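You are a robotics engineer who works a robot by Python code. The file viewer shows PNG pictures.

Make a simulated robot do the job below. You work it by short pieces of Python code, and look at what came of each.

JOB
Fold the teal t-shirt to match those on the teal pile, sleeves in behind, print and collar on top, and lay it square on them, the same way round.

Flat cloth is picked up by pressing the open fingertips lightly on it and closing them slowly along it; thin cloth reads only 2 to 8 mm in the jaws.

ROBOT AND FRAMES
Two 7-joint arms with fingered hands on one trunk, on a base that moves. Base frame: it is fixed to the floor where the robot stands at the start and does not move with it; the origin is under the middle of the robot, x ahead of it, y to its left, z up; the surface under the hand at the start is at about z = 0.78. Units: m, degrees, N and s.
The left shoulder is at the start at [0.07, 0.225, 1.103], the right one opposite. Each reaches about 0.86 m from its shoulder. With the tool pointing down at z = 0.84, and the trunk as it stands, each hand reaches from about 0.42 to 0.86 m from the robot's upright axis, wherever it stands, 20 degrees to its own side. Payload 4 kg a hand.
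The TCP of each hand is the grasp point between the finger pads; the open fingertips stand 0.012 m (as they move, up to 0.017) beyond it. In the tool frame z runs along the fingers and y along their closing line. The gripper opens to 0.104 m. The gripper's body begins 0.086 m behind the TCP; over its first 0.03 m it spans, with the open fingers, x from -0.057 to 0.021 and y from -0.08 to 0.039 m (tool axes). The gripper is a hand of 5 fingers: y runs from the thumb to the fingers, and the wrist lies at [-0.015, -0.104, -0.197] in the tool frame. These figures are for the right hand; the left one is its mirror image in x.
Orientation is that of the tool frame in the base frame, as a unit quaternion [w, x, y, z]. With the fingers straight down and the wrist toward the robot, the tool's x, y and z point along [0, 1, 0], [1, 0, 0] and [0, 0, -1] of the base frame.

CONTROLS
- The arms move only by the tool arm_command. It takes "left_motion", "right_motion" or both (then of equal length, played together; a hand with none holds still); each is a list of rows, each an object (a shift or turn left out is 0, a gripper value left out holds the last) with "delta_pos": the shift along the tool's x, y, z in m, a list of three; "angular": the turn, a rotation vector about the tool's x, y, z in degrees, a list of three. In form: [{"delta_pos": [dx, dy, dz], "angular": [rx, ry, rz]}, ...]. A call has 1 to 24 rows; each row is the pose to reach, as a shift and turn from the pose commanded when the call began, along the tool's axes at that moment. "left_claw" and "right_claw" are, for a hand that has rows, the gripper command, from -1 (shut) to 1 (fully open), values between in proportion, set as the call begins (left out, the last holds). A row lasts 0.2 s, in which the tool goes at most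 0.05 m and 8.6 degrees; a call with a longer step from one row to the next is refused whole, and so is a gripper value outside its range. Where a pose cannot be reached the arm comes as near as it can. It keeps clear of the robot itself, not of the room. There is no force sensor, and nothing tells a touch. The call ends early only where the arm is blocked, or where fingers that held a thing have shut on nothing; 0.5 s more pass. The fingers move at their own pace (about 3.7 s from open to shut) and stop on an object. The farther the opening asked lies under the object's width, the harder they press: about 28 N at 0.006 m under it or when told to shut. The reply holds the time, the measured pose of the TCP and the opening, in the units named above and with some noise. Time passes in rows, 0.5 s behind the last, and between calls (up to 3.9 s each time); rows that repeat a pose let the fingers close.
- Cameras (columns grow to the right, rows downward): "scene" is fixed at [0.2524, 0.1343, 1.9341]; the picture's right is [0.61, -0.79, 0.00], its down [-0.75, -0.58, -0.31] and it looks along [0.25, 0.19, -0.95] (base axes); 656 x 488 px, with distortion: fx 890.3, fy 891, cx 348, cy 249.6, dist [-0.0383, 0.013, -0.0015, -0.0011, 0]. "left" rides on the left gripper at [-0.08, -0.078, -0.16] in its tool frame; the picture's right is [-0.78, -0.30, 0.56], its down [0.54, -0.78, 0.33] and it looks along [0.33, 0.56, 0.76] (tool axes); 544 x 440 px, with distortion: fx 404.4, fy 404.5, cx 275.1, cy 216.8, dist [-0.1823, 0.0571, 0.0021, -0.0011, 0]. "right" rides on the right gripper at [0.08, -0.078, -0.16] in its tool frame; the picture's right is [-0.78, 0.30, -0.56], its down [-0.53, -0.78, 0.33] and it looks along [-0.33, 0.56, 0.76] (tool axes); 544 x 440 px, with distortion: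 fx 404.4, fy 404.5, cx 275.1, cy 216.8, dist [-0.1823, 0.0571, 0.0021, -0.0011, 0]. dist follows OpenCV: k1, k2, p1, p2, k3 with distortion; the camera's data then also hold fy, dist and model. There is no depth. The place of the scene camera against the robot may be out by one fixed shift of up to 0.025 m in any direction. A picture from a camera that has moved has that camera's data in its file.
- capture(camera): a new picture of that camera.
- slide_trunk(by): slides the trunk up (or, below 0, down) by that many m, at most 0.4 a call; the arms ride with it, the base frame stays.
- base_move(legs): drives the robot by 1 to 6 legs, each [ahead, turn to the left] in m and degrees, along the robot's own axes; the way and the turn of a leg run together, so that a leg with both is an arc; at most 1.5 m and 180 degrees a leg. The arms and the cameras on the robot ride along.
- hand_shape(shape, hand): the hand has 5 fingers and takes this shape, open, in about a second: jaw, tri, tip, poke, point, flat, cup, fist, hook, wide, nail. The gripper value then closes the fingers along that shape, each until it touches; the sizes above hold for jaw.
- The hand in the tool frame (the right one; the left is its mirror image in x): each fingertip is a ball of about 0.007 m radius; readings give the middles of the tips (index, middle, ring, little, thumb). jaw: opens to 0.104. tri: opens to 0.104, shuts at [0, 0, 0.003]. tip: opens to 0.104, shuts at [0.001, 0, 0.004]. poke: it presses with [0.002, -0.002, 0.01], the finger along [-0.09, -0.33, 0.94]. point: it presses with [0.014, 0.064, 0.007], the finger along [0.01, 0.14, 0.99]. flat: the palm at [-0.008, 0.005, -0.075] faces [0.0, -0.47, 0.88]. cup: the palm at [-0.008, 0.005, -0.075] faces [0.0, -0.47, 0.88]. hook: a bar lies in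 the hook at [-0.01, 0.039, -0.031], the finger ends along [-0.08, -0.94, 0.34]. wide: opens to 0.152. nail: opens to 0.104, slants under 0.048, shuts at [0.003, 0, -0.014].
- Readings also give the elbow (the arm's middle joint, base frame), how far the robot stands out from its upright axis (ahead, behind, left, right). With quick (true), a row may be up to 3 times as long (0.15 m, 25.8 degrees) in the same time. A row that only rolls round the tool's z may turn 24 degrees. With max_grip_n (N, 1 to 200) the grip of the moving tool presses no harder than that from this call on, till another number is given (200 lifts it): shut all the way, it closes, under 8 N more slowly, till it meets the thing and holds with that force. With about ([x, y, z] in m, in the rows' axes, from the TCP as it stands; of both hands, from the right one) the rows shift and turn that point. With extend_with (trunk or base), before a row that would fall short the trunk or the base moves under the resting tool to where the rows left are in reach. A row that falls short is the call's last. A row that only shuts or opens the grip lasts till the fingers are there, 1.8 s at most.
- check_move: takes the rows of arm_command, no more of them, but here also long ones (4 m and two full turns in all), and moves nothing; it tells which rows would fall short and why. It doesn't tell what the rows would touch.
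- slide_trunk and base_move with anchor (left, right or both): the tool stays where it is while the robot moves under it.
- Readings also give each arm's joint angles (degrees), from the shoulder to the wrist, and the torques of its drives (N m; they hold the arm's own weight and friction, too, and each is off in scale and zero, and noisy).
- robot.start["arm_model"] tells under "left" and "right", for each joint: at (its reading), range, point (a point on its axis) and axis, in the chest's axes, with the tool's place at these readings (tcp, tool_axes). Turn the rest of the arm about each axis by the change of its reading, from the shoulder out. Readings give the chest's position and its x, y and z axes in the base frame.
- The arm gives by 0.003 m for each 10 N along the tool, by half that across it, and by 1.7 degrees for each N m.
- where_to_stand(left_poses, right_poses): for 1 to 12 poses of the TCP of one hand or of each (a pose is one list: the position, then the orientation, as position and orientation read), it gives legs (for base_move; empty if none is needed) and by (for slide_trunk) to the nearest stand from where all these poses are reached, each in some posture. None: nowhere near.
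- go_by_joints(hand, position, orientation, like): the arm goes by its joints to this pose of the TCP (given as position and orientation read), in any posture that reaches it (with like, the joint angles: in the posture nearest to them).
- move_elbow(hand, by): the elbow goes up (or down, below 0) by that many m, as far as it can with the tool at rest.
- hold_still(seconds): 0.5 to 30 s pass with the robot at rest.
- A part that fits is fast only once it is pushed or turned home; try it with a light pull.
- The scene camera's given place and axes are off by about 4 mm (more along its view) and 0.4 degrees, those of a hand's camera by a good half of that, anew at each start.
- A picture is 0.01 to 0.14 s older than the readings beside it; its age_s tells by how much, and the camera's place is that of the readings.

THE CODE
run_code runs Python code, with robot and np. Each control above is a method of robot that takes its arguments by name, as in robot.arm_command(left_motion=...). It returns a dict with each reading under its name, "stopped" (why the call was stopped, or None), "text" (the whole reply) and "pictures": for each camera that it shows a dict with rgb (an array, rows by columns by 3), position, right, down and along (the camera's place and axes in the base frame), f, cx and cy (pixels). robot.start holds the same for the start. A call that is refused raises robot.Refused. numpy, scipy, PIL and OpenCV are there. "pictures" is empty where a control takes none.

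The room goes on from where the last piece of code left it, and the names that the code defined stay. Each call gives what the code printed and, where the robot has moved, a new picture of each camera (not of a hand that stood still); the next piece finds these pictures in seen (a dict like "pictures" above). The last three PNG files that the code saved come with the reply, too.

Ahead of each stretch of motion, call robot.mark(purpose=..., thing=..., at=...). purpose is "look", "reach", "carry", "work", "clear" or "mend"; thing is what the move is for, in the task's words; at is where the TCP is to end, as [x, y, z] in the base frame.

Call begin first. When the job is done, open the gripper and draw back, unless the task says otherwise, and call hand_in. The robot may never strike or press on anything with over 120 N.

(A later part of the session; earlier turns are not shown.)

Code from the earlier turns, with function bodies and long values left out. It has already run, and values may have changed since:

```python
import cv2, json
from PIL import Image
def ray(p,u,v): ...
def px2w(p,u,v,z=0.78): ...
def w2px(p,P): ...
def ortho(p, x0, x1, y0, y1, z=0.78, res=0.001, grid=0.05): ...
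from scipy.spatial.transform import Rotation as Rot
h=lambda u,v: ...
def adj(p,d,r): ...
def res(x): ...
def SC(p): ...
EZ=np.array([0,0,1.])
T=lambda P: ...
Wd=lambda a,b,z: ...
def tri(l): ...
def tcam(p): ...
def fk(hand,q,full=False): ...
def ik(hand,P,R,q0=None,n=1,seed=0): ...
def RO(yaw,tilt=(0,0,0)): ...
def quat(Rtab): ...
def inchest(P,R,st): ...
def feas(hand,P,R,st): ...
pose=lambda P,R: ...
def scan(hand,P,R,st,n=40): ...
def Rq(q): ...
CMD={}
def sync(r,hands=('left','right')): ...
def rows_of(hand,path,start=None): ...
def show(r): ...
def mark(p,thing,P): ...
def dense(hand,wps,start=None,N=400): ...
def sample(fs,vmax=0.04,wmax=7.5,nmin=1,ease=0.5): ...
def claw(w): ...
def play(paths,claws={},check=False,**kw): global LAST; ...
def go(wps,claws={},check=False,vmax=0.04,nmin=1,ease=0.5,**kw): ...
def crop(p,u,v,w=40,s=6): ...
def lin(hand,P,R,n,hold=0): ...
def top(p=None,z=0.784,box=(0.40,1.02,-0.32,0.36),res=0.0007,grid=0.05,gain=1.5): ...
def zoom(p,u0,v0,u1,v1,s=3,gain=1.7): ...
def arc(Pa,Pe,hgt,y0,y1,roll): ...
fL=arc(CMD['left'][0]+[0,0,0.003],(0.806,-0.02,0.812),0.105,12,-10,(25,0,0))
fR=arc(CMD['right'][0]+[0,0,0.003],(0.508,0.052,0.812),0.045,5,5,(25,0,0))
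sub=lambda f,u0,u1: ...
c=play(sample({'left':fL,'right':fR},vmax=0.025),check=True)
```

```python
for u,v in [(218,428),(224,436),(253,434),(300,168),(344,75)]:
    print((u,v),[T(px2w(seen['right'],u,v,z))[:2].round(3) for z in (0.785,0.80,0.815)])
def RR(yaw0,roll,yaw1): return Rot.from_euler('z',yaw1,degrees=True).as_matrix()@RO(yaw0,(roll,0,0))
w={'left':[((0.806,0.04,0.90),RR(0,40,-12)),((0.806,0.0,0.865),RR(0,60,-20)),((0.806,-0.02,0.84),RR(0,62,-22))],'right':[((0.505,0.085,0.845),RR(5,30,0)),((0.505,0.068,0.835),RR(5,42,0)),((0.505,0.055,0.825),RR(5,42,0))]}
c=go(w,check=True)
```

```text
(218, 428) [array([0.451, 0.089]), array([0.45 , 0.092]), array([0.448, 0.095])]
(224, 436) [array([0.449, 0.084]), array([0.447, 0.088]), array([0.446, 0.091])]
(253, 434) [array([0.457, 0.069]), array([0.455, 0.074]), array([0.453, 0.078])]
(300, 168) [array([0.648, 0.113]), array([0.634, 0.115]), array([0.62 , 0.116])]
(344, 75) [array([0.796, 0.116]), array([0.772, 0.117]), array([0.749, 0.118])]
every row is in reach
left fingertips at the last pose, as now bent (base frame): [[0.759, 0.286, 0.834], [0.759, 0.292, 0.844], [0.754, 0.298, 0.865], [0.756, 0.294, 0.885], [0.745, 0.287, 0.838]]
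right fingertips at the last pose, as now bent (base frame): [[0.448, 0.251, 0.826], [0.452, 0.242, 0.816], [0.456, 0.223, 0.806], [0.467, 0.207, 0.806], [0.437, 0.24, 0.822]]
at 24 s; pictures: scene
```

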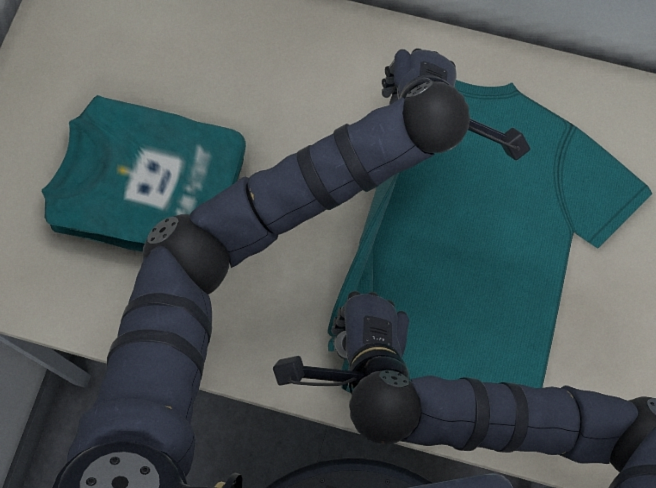

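```python
w={'left':[((0.812,0.05,0.90),RR(0,38,-12)),((0.815,0.012,0.868),RR(0,60,-20))],'right':[((0.50,0.095,0.842),RR(5,30,0)),((0.494,0.083,0.826),RR(5,43,0))]}
r=go(w,vmax=0.025); show(r)
def look(box=(0.40,1.02,-0.32,0.36),z=0.784):
    Image.fromarray(top(None,z=z,box=box)).save('o.png')
    Image.fromarray(np.hstack([zoom(robot.capture(camera=k)['pictures'][k],0,0,544,440,1.7) for k in ('left','right')])).save('c.png')
look()
```

```text
err mm {'left': [-0.8, -0.4, 0.8], 'right': [0.1, -0.7, 0.2]}
t 26.0 stopped None
left [0.8142 0.0116 0.8688] yaw -20.2 z [ 0.3   0.81 -0.5 ] w 0.0 q [64.3, -4.4, -87.5, 62.1, -0.6, -93.4, 29.5] tq [12.84, -2.95, 4.53, 2.07, -1.92, 0.11, -0.06] el [0.531 0.172 1.032]
right [0.4941 0.0823 0.8262] yaw 3.7 z [-0.    0.68 -0.73] w 0.0 q [31.6, 30.0, -85.5, 128.4, -9.4, -61.3, 109.1] tq [7.73, -1.78, 3.98, 7.59, -0.53, 0.95, -0.2] el [ 0.383 -0.378  0.922]
base [ 0.165 -0.002] -1.0 chest z 1.173 out [0.69, 0.27, 0.31, 0.44]
at 26 s; pictures: scene, right, left, o.png, c.png
```

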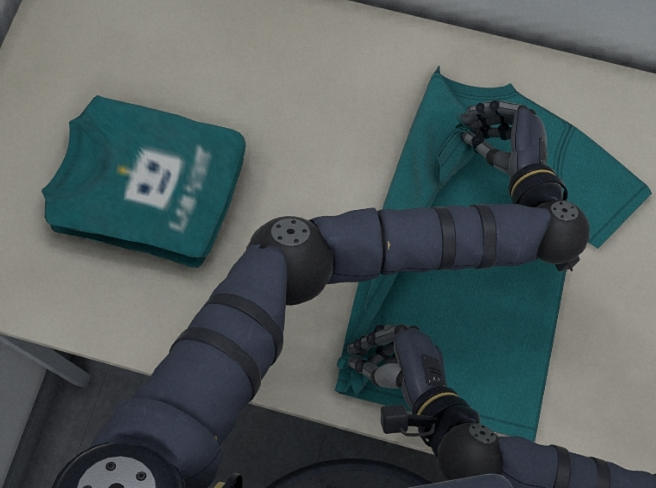

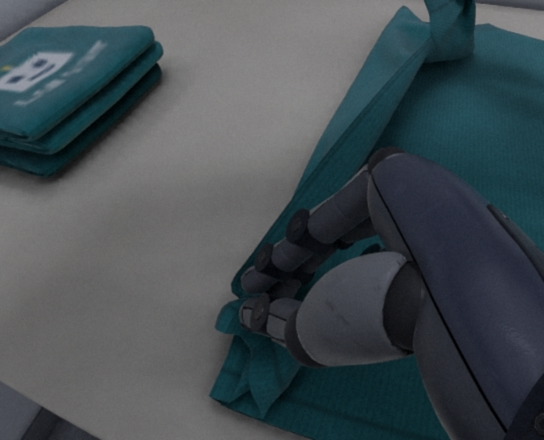

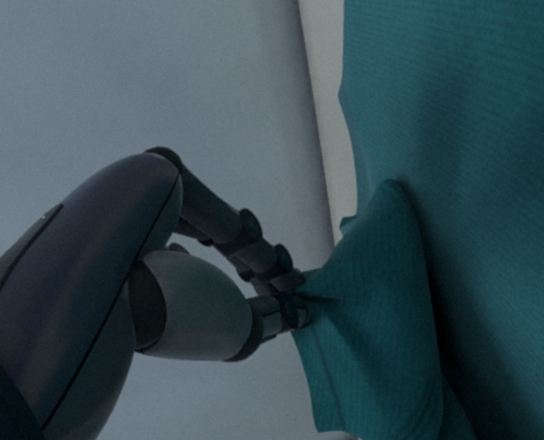

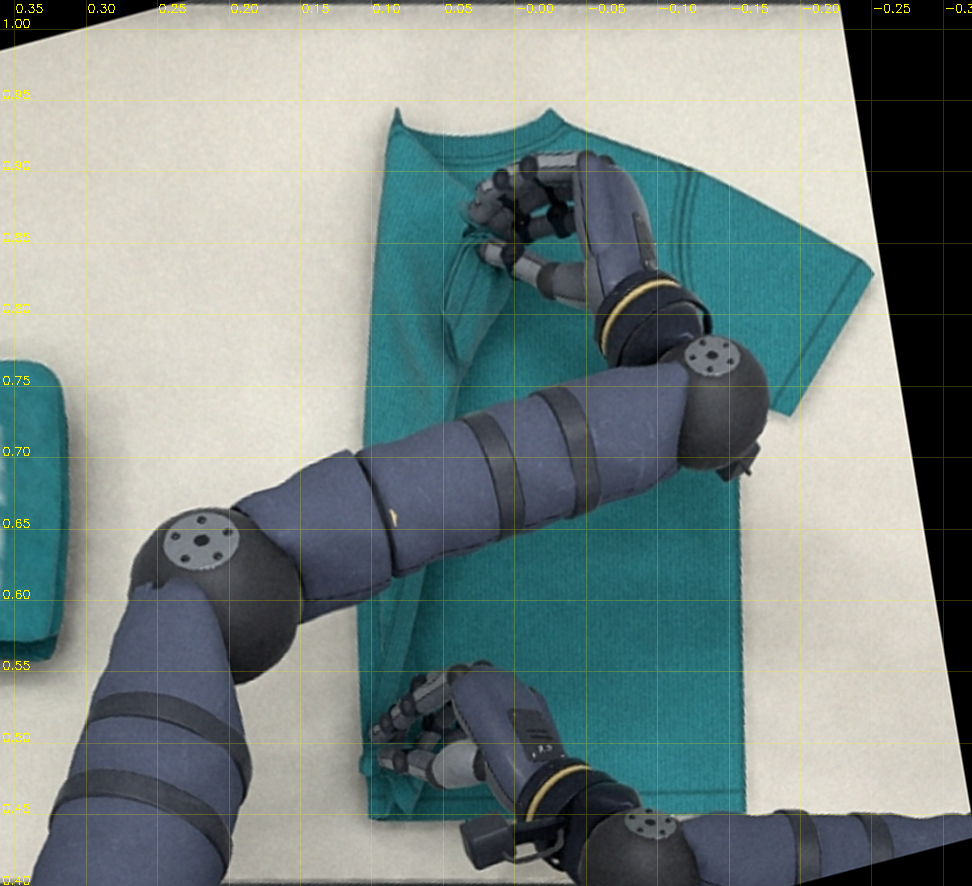

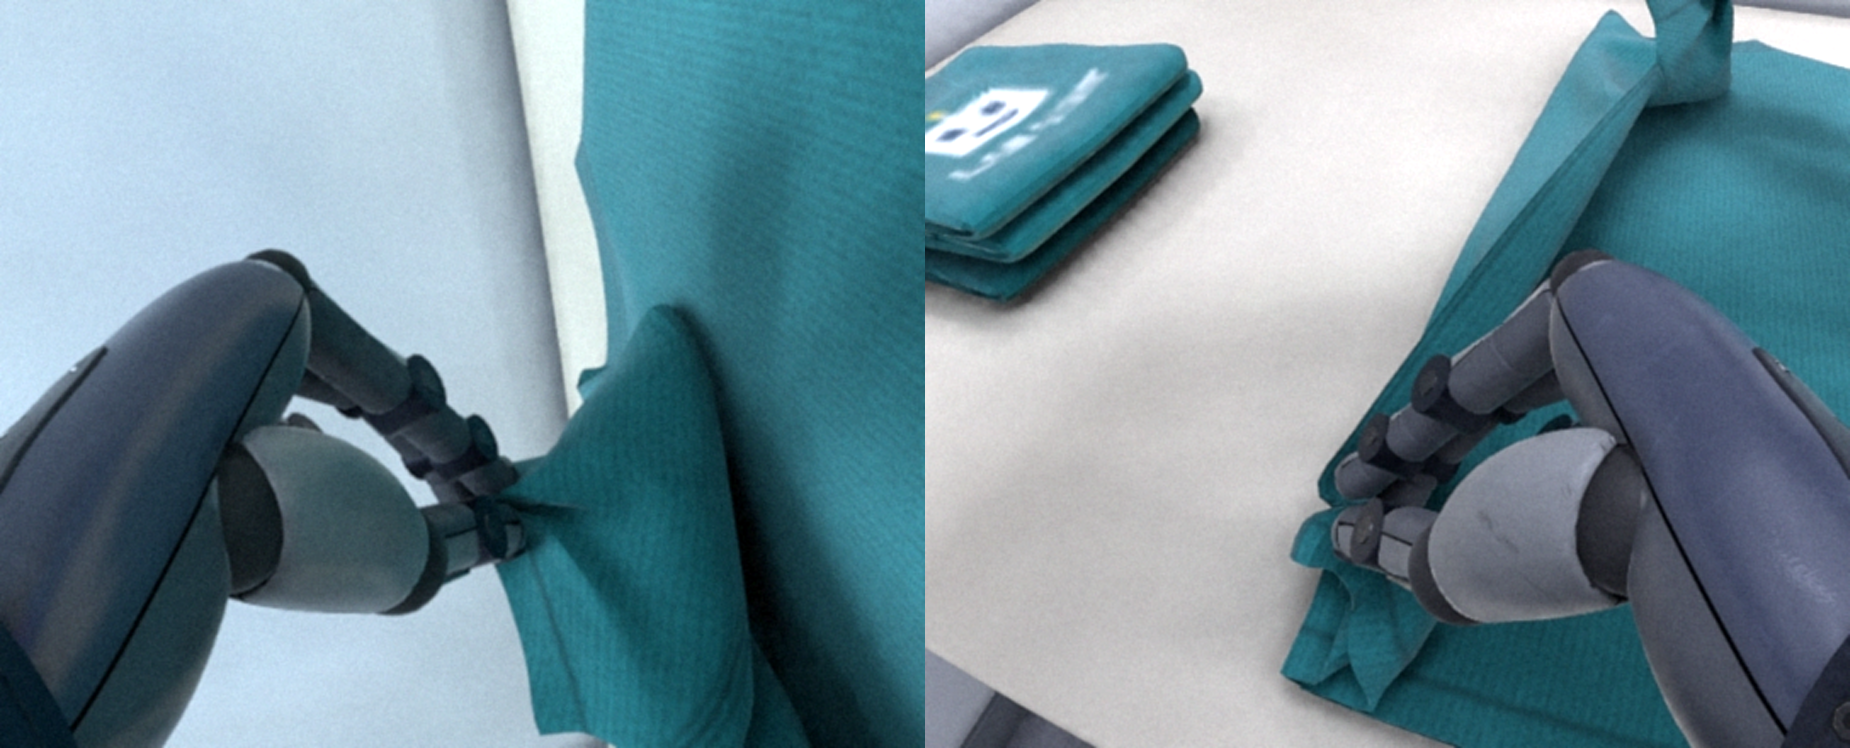

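```python
w={'left':[((0.826,0.05,0.85),RR(0,60,-20))],'right':[((0.49,0.095,0.824),RR(5,43,0))]}
r=go(w,vmax=0.015); show(r); look()
```

```text
err mm {'left': [-1.4, 0.4, 0.7], 'right': [0.8, -0.2, 0.2]}
t 27.4 stopped None
left [0.8246 0.0504 0.8507] yaw -20.2 z [ 0.3   0.81 -0.5 ] w 0.0 q [62.8, 1.1, -87.4, 64.7, -1.6, -90.4, 30.0] tq [13.26, -2.37, 4.95, 2.02, -1.96, 0.31, -0.03] el [0.53  0.204 1.023]
right [0.4908 0.0948 0.8242] yaw 3.5 z [ 0.    0.68 -0.73] w 0.0 q [30.8, 27.5, -85.7, 127.1, -10.4, -62.4, 108.8] tq [6.9, -3.03, 2.97, 8.07, -0.23, 0.9, -0.25] el [ 0.383 -0.365  0.915]
base [ 0.165 -0.002] -1.0 chest z 1.173 out [0.7, 0.27, 0.31, 0.42]
at 28 s; pictures: scene, right, left, o.png, c.png
```

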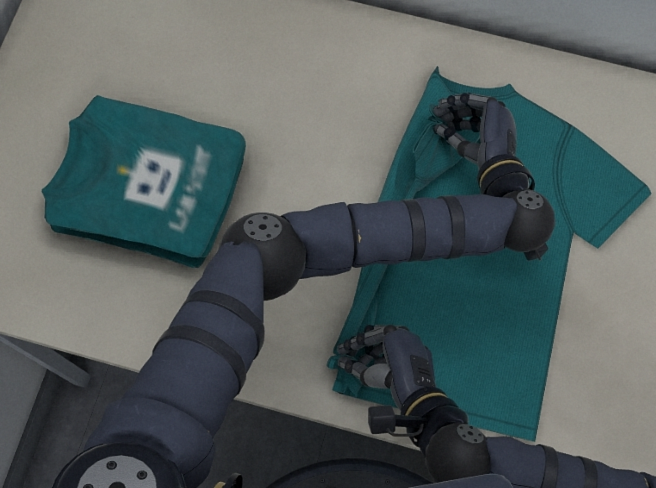

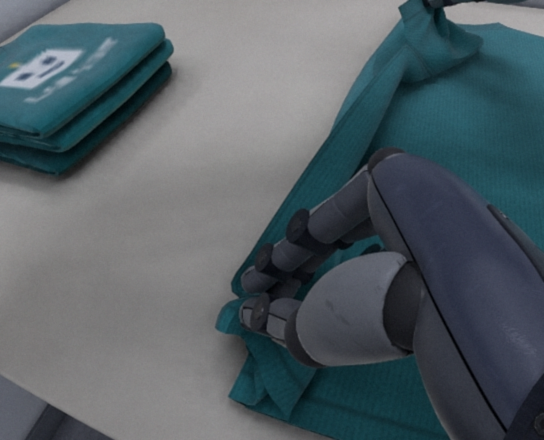

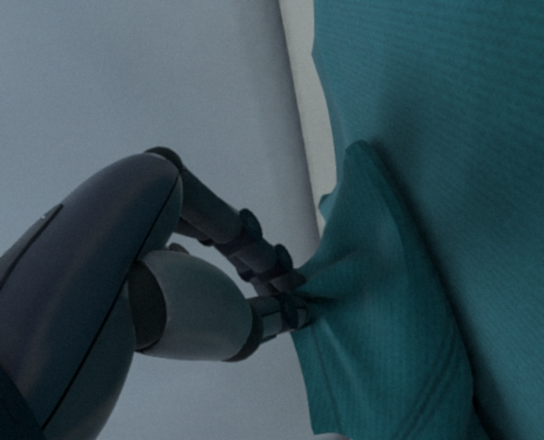

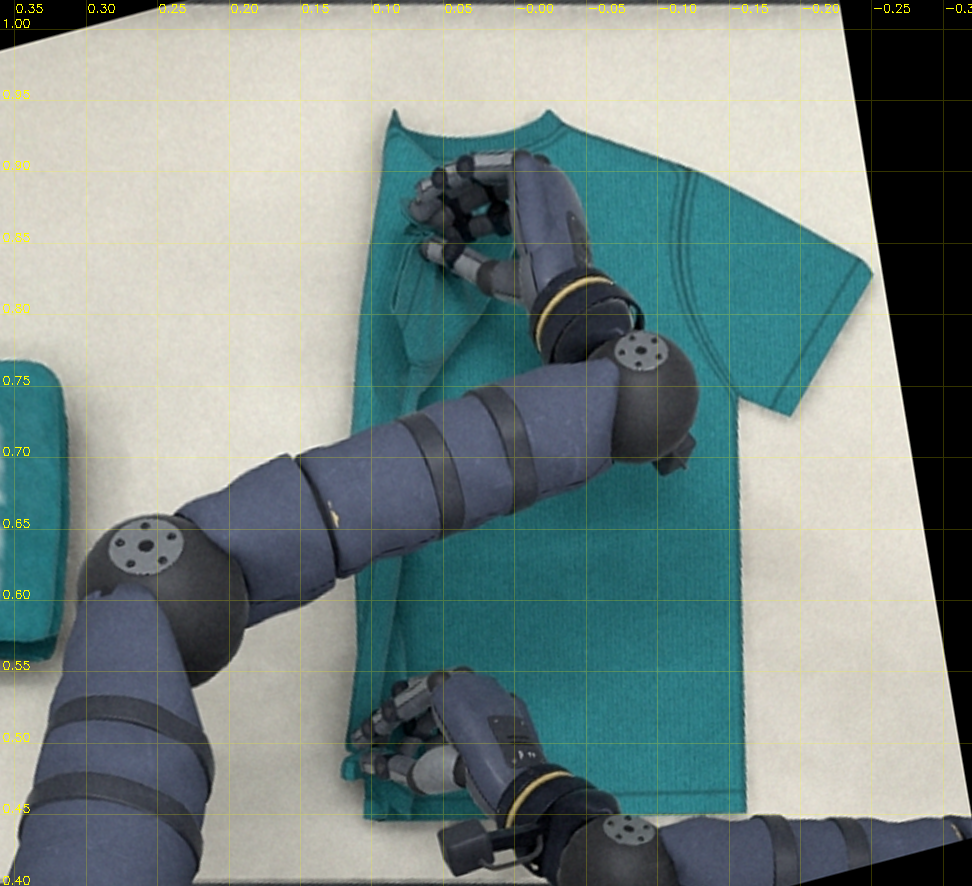

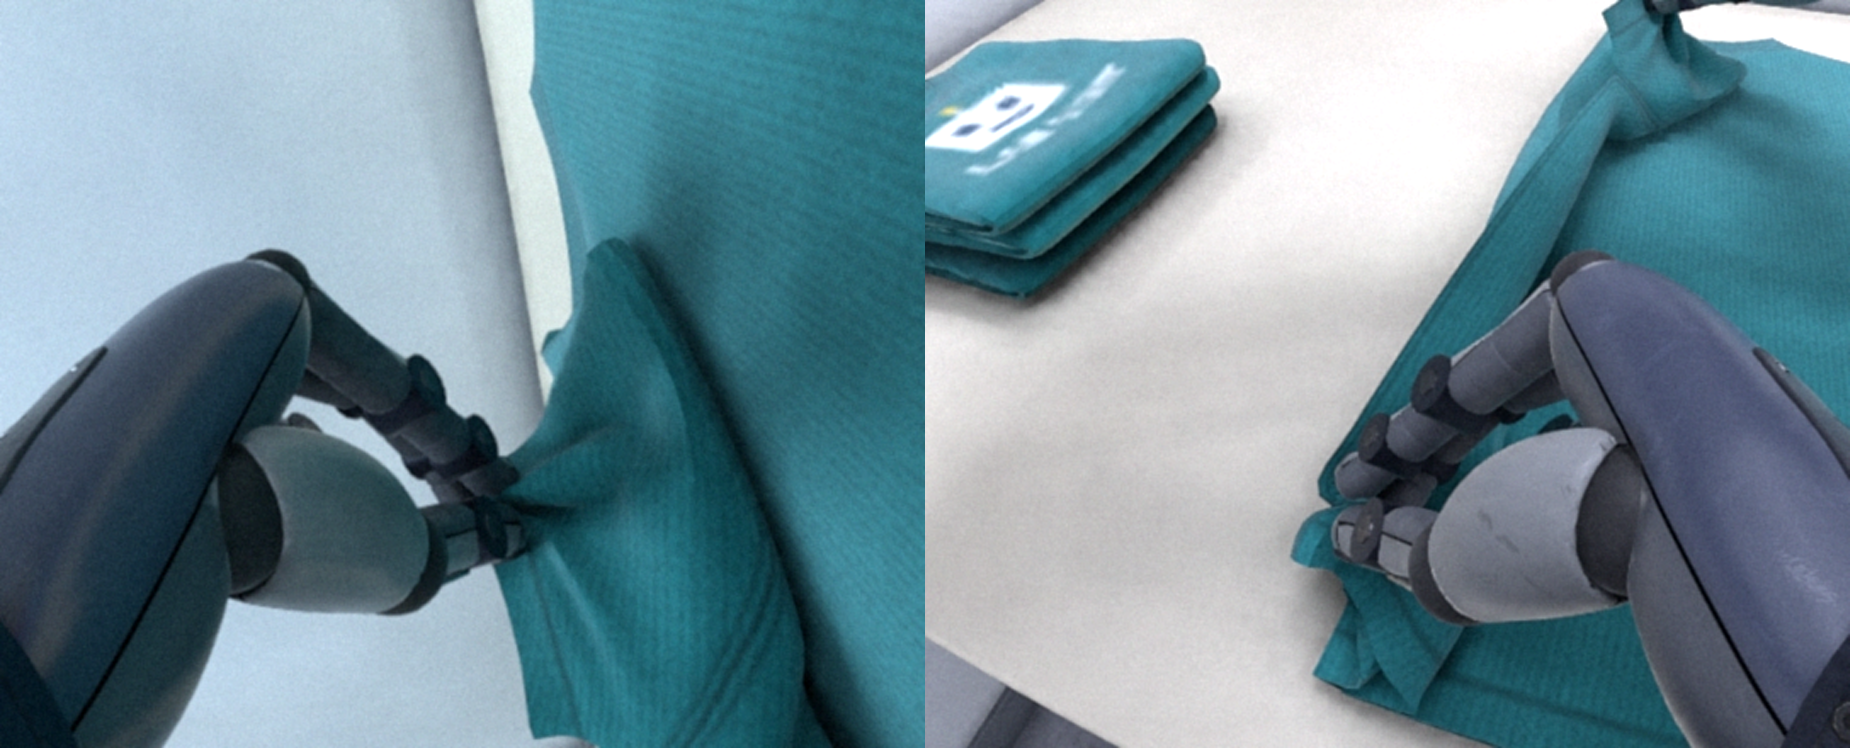

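```python
mark('mend','teal t-shirt, left fold line',(0.822,0.165,0.88))
w={'left':[((0.824,0.10,0.885),RR(0,58,-15)),((0.822,0.165,0.882),RR(0,55,-8))],'right':[((0.493,0.115,0.84),RR(5,43,0)),((0.495,0.135,0.84),RR(5,43,0))]}
r=go(w,vmax=0.025); show(r); look()
```

```text
err mm {'left': [-0.7, 0.4, 0.6], 'right': [0.5, 0.6, -0.1]}
t 29.3 stopped None
left [0.8213 0.1654 0.8826] yaw -8.0 z [ 0.12  0.81 -0.58] w 0.0 q [64.4, 16.0, -80.7, 77.1, 3.7, -97.1, 30.9] tq [13.03, -0.34, 5.6, 2.04, -1.81, 0.02, 0.01] el [0.529 0.289 1.037]
right [0.4955 0.1356 0.8399] yaw 3.7 z [-0.    0.68 -0.73] w 0.0 q [32.9, 19.2, -85.4, 123.8, -8.1, -67.3, 107.7] tq [7.86, -3.89, 4.25, 6.99, -0.62, 0.75, -0.21] el [ 0.402 -0.321  0.907]
base [ 0.165 -0.002] -1.0 chest z 1.1732 out [0.7, 0.27, 0.37, 0.38]
at 30 s; pictures: scene, right, left, o.png, c.png
```

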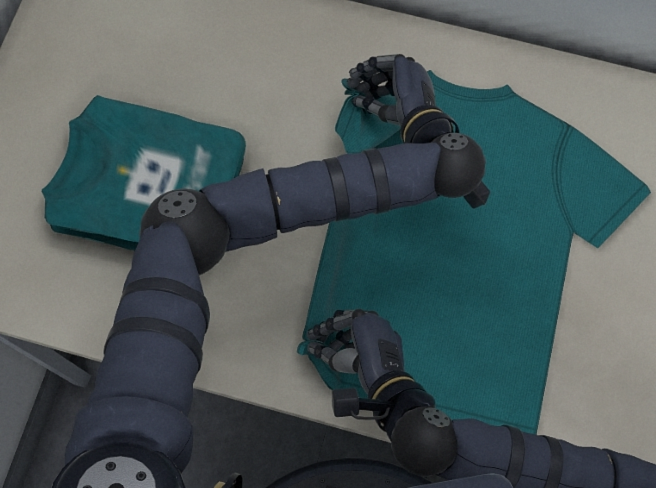

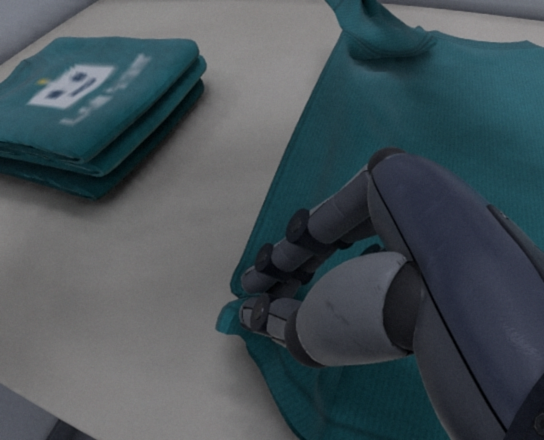

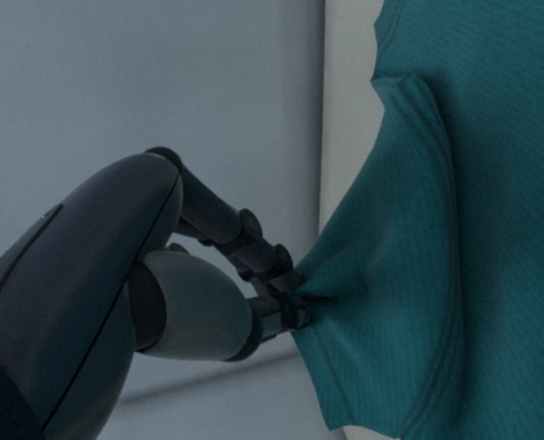

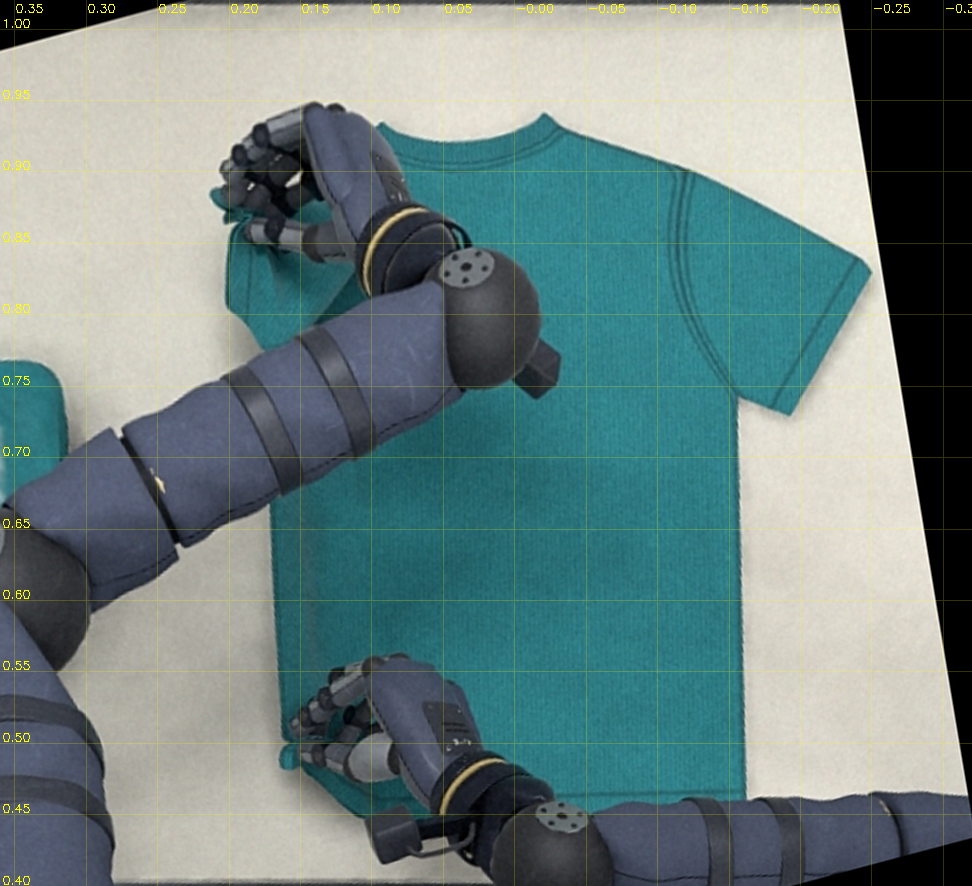

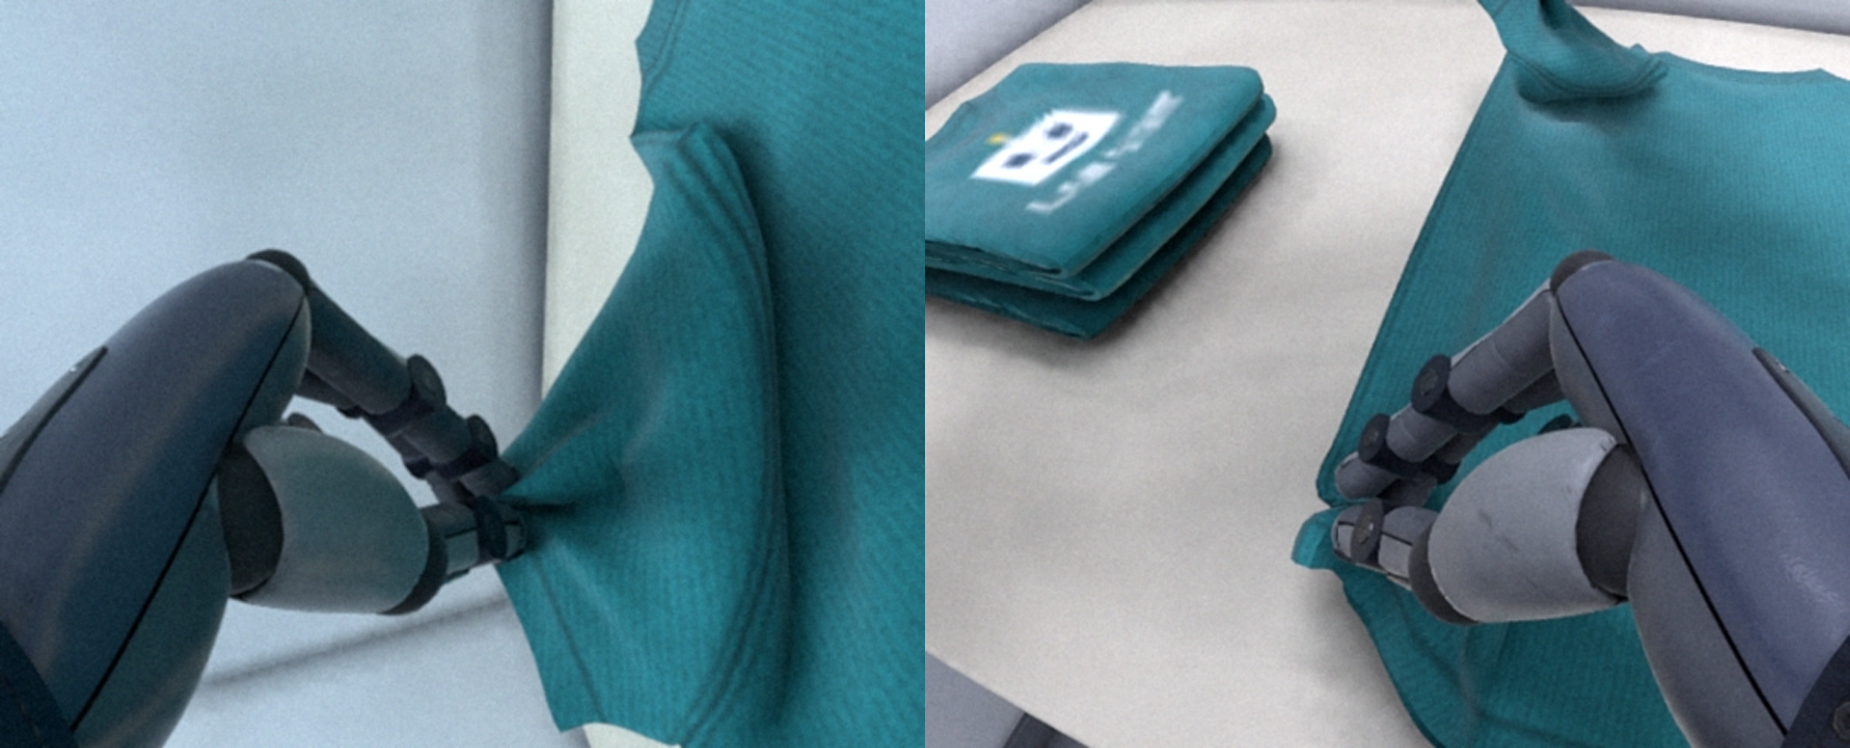

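```python
mark('mend','teal t-shirt, left side',(0.803,0.268,0.794))
w={'left':[((0.812,0.215,0.85),RR(0,28,2)),((0.802,0.256,0.7945),RO(12))],'right':[((0.498,0.165,0.822),RR(5,20,0)),((0.502,0.184,0.7945),RO(5))]}
r=go(w,vmax=0.025)
r=play({'left':lin('left',(0.803,0.27,0.7925),RO(12),7),'right':lin('right',(0.487,0.187,0.7925),RO(5),7)},{'left':claw(0.04),'right':claw(0.04)}); show(r); look()
```

```text
err mm {'left': [-0.3, -0.4, 1.8], 'right': [0.0, 0.0, 1.1]}
err mm {'left': [-0.2, -0.1, 1.6], 'right': [0.5, 0.1, -0.1]}
t 34.1 stopped None
left [0.8028 0.2699 0.7941] yaw 12.0 z [ 0. -0. -1.] w 0.0398 q [44.2, 40.3, -51.3, 85.3, 28.7, -66.4, 51.1] tq [10.27, 4.46, 5.4, 3.08, -0.8, 0.5, -0.11] el [0.43  0.42  0.994]
right [0.4875 0.1871 0.7924] yaw 5.0 z [ 0.  0. -1.] w 0.0304 q [41.9, -13.0, -91.8, 95.8, 5.5, -105.0, 89.0] tq [9.79, -10.28, 5.26, 5.19, -0.56, 0.02, -0.15] el [ 0.441 -0.138  0.936]
base [ 0.165 -0.002] -1.0 chest z 1.1728 out [0.7, 0.27, 0.51, 0.31]
at 34 s; pictures: scene, right, left, o.png, c.png
```

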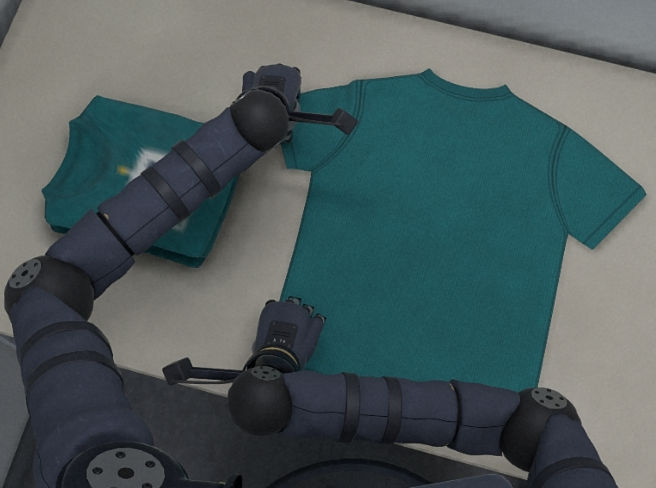

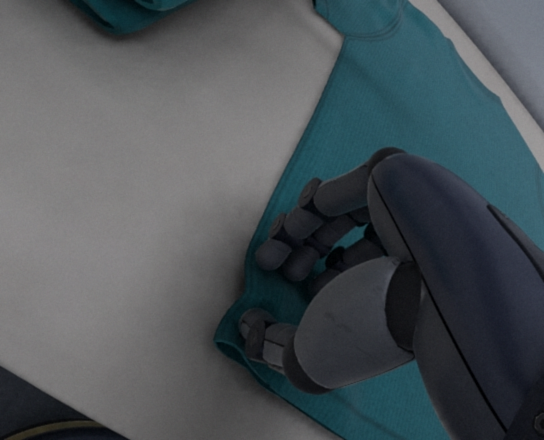

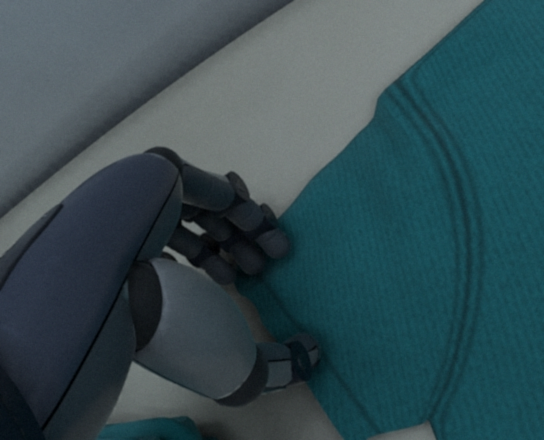

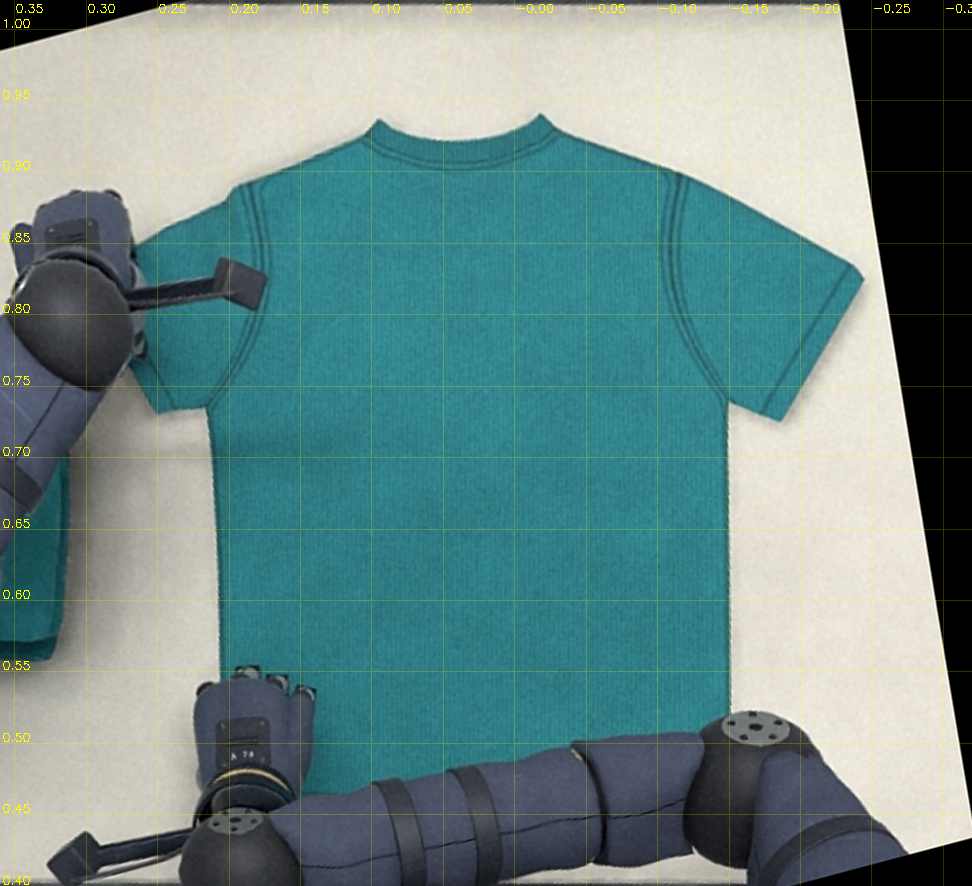

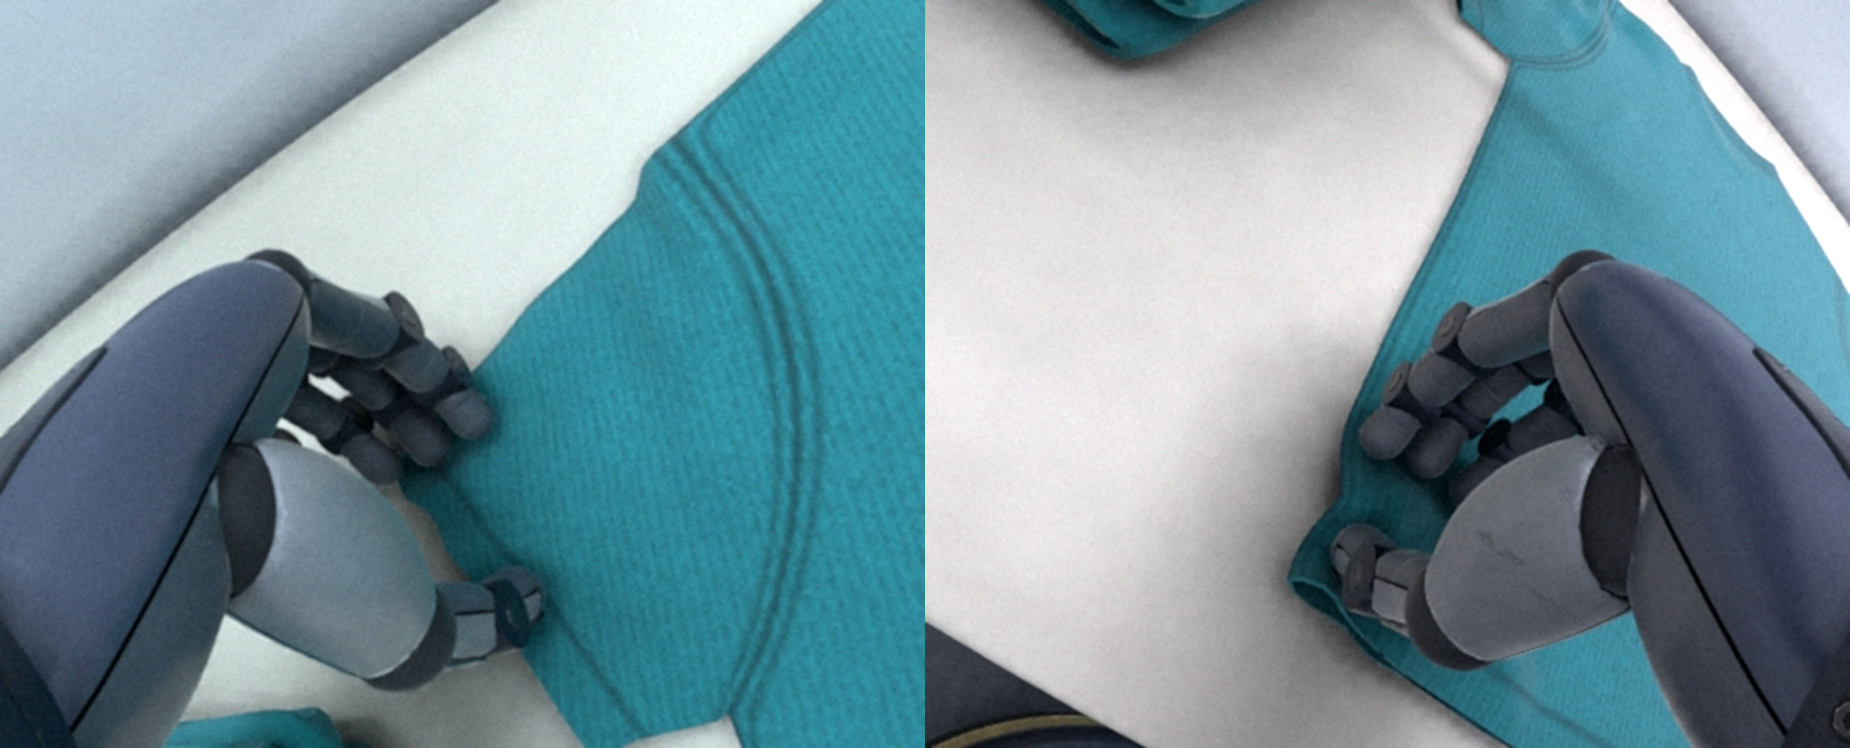

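```python
w={'left':[((0.806,0.272,0.818),RO(0)),((0.812,0.278,0.82),RO(-70)),((0.812,0.278,0.808),RO(-85))],'right':[((0.485,0.186,0.818),RO(17)),((0.467,0.18,0.82),RO(75)),((0.466,0.179,0.808),RO(90))]}
w2={'left':w['left']+[((0.812,0.26,0.79),RO(-85)),((0.812,0.13,0.91),RO(-85,(15,0,0))),((0.812,0.03,0.86),RO(-85,(28,0,0))),((0.812,-0.01,0.815),RO(-85,(30,0,0))),((0.812,-0.05,0.83),RO(-85,(30,0,0)))],
    'right':w['right']+[((0.466,0.16,0.79),RO(90)),((0.466,0.12,0.84),RO(90,(20,0,0))),((0.466,0.085,0.825),RO(90,(35,0,0))),((0.466,0.07,0.81),RO(90,(40,0,0))),((0.466,0.03,0.83),RO(90,(40,0,0)))]}
c=play(w2,check=True)
```

```text
left hand would fall short: row 8 (row 8: joint 4 at its end (1 is at the shoulder); short by 0.043 m and 0.0 degrees; no clear posture reaches the last pose from here; it does with the base 0.1 m ahead and 0.0 to the left; it does with the tool turned by [12.0, -23.0, -15.0] degrees about the base axes; with extend_with the robot looks for a place from which the rows are in reach)
left fingertips at the last pose, as now bent (base frame): [[0.775, 0.237, 0.814], [0.79, 0.245, 0.815], [0.807, 0.25, 0.818], [0.823, 0.249, 0.828], [0.759, 0.282, 0.842]]
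right fingertips at the last pose, as now bent (base frame): [[0.408, 0.217, 0.84], [0.423, 0.225, 0.843], [0.441, 0.226, 0.842], [0.457, 0.226, 0.852], [0.424, 0.192, 0.818]]
at 34 s; pictures: scene
```

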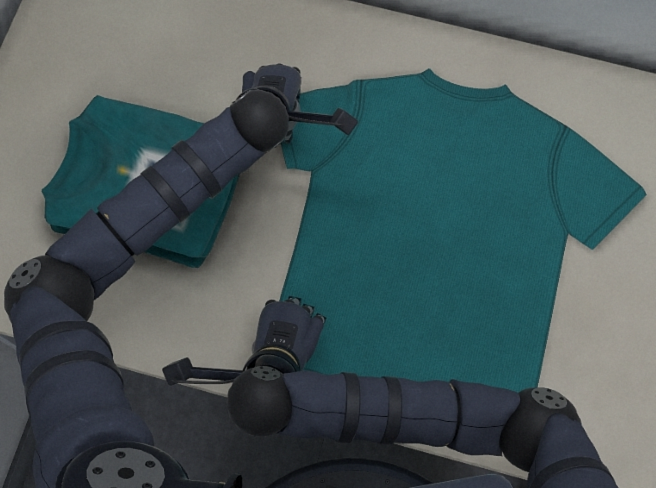

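```python
w2={'left':w['left']+[((0.812,0.26,0.79),RO(-85)),((0.812,0.13,0.91),RO(-85,(15,-6,0))),((0.812,0.03,0.86),RO(-85,(28,-12,0))),((0.812,-0.015,0.815),RO(-85,(30,-14,0))),((0.805,-0.055,0.83),RO(-85,(28,-20,0)))],
    'right':w2['right']}
c=play(w2,check=True)
if 'short' not in c['text']:
    mark('reach','teal t-shirt, left sleeve and hem corner',(0.812,0.278,0.79))
    r=go(w,{'left':claw(0.037),'right':claw(0.037)}); show(r); look()
    print(r['left_fingertips'],r['right_fingertips'])
```

```text
every row is in reach
left fingertips at the last pose, as now bent (base frame): [[0.774, 0.231, 0.814], [0.789, 0.237, 0.82], [0.804, 0.24, 0.829], [0.816, 0.237, 0.844], [0.753, 0.274, 0.841]]
right fingertips at the last pose, as now bent (base frame): [[0.408, 0.217, 0.84], [0.423, 0.225, 0.843], [0.441, 0.226, 0.842], [0.457, 0.226, 0.852], [0.424, 0.192, 0.818]]
!! t: 35.5
left_position: [0.6446, 0.5549, 0.8193]
left_orientation: [-0.001, 0.565, 0.825, 0.0]
left_width: 0.0367
left_shape: jaw
left_fingertips: [[-0.006, 0.0261, 0.0039], [0.0107, 0.0255, 0.004], [0.0285, 0.0262, 0.0004], [0.0431, 0.0285, -0.0123], [0.0004, -0.0265, 0.0028]]
left_joint angles: [47.5, 44.2, -52.6, 85.8, 39.8, -61.1, 36.1]
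left_joint torques: [10.51, 4.68, 5.93, 3.17, -0.56, 0.72, -0.11]
left_elbow: [0.233, 0.567, 1.015]
right_position: [0.3792, 0.355, 0.8172]
right_orientation: [-0.001, 0.438, 0.899, 0.0]
right_width: 0.0378
right_shape: jaw
right_fingertips: [[0.006, 0.0259, 0.004], [-0.0113, 0.0247, 0.003], [-0.0274, 0.0259, -0.0002], [-0.0426, 0.0277, -0.0125], [0.0003, -0.0256, 0.002]]
right_joint angles: [45.3, -10.4, -90.7, 102.0, 9.7, -102.0, 80.9]
right_joint torques: [10.25, -9.34, 7.0, 4.73, -0.83, 0.11, -0.23]
right_elbow: [0.482, 0.031, 0.947]
left joints allow a turn about the tool's z of: [100.0, -120.0]
right joints allow a turn about the tool's z of: [10.0, -160.0]
trunk travel left (down, up): [-0.668, 0.272]
robot x, y, heading: [0.1536, 0.0603, 21.1]
stands out: [0.7, 0.27, 0.52, 0.31]
chest position: [0.1515, 0.0591, 1.1732]
chest axes: [[0.9319, 0.3628, -0.0002], [-0.3628, 0.9319, 0.0], [0.0002, 0.0001, 1.0]]
stopped in row 4 (left hand): the held thing left the tool; the commanded pose is now the measured one
err mm {'left': [-6.0, -6.4, 11.3], 'right': [18.9, 7.3, 9.2]}
t 35.5 stopped stopped in row 4 (left hand): the held thing left the tool; the commanded pose is now the measured one
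left [0.806  0.2716 0.8193] yaw -0.9 z [-0.  0. -1.] w 0.0367 q [47.5, 44.2, -52.6, 85.8, 39.8, -61.1, 36.1] tq [10.51, 4.68, 5.93, 3.17, -0.56, 0.72, -0.11] el [0.429 0.438 1.015]
right [0.4849 0.1863 0.8172] yaw 15.9 z [-0.  0. -1.] w 0.0378 q [45.3, -10.4, -90.7, 102.0, 9.7, -102.0, 80.9] tq [10.25, -9.34, 7.0, 4.73, -0.83, 0.11, -0.23] el [ 0.458 -0.153  0.947]
base [ 0.165 -0.002] -1.0 chest z 1.1732 out [0.7, 0.27, 0.52, 0.31]
[[-0.006, 0.0261, 0.0039], [0.0107, 0.0255, 0.004], [0.0285, 0.0262, 0.0004], [0.0431, 0.0285, -0.0123], [0.0004, -0.0265, 0.0028]] [[0.006, 0.0259, 0.004], [-0.0113, 0.0247, 0.003], [-0.0274, 0.0259, -0.0002], [-0.0426, 0.0277, -0.0125], [0.0003, -0.0256, 0.002]]
at 35 s; pictures: scene, right, left, o.png, c.png
```

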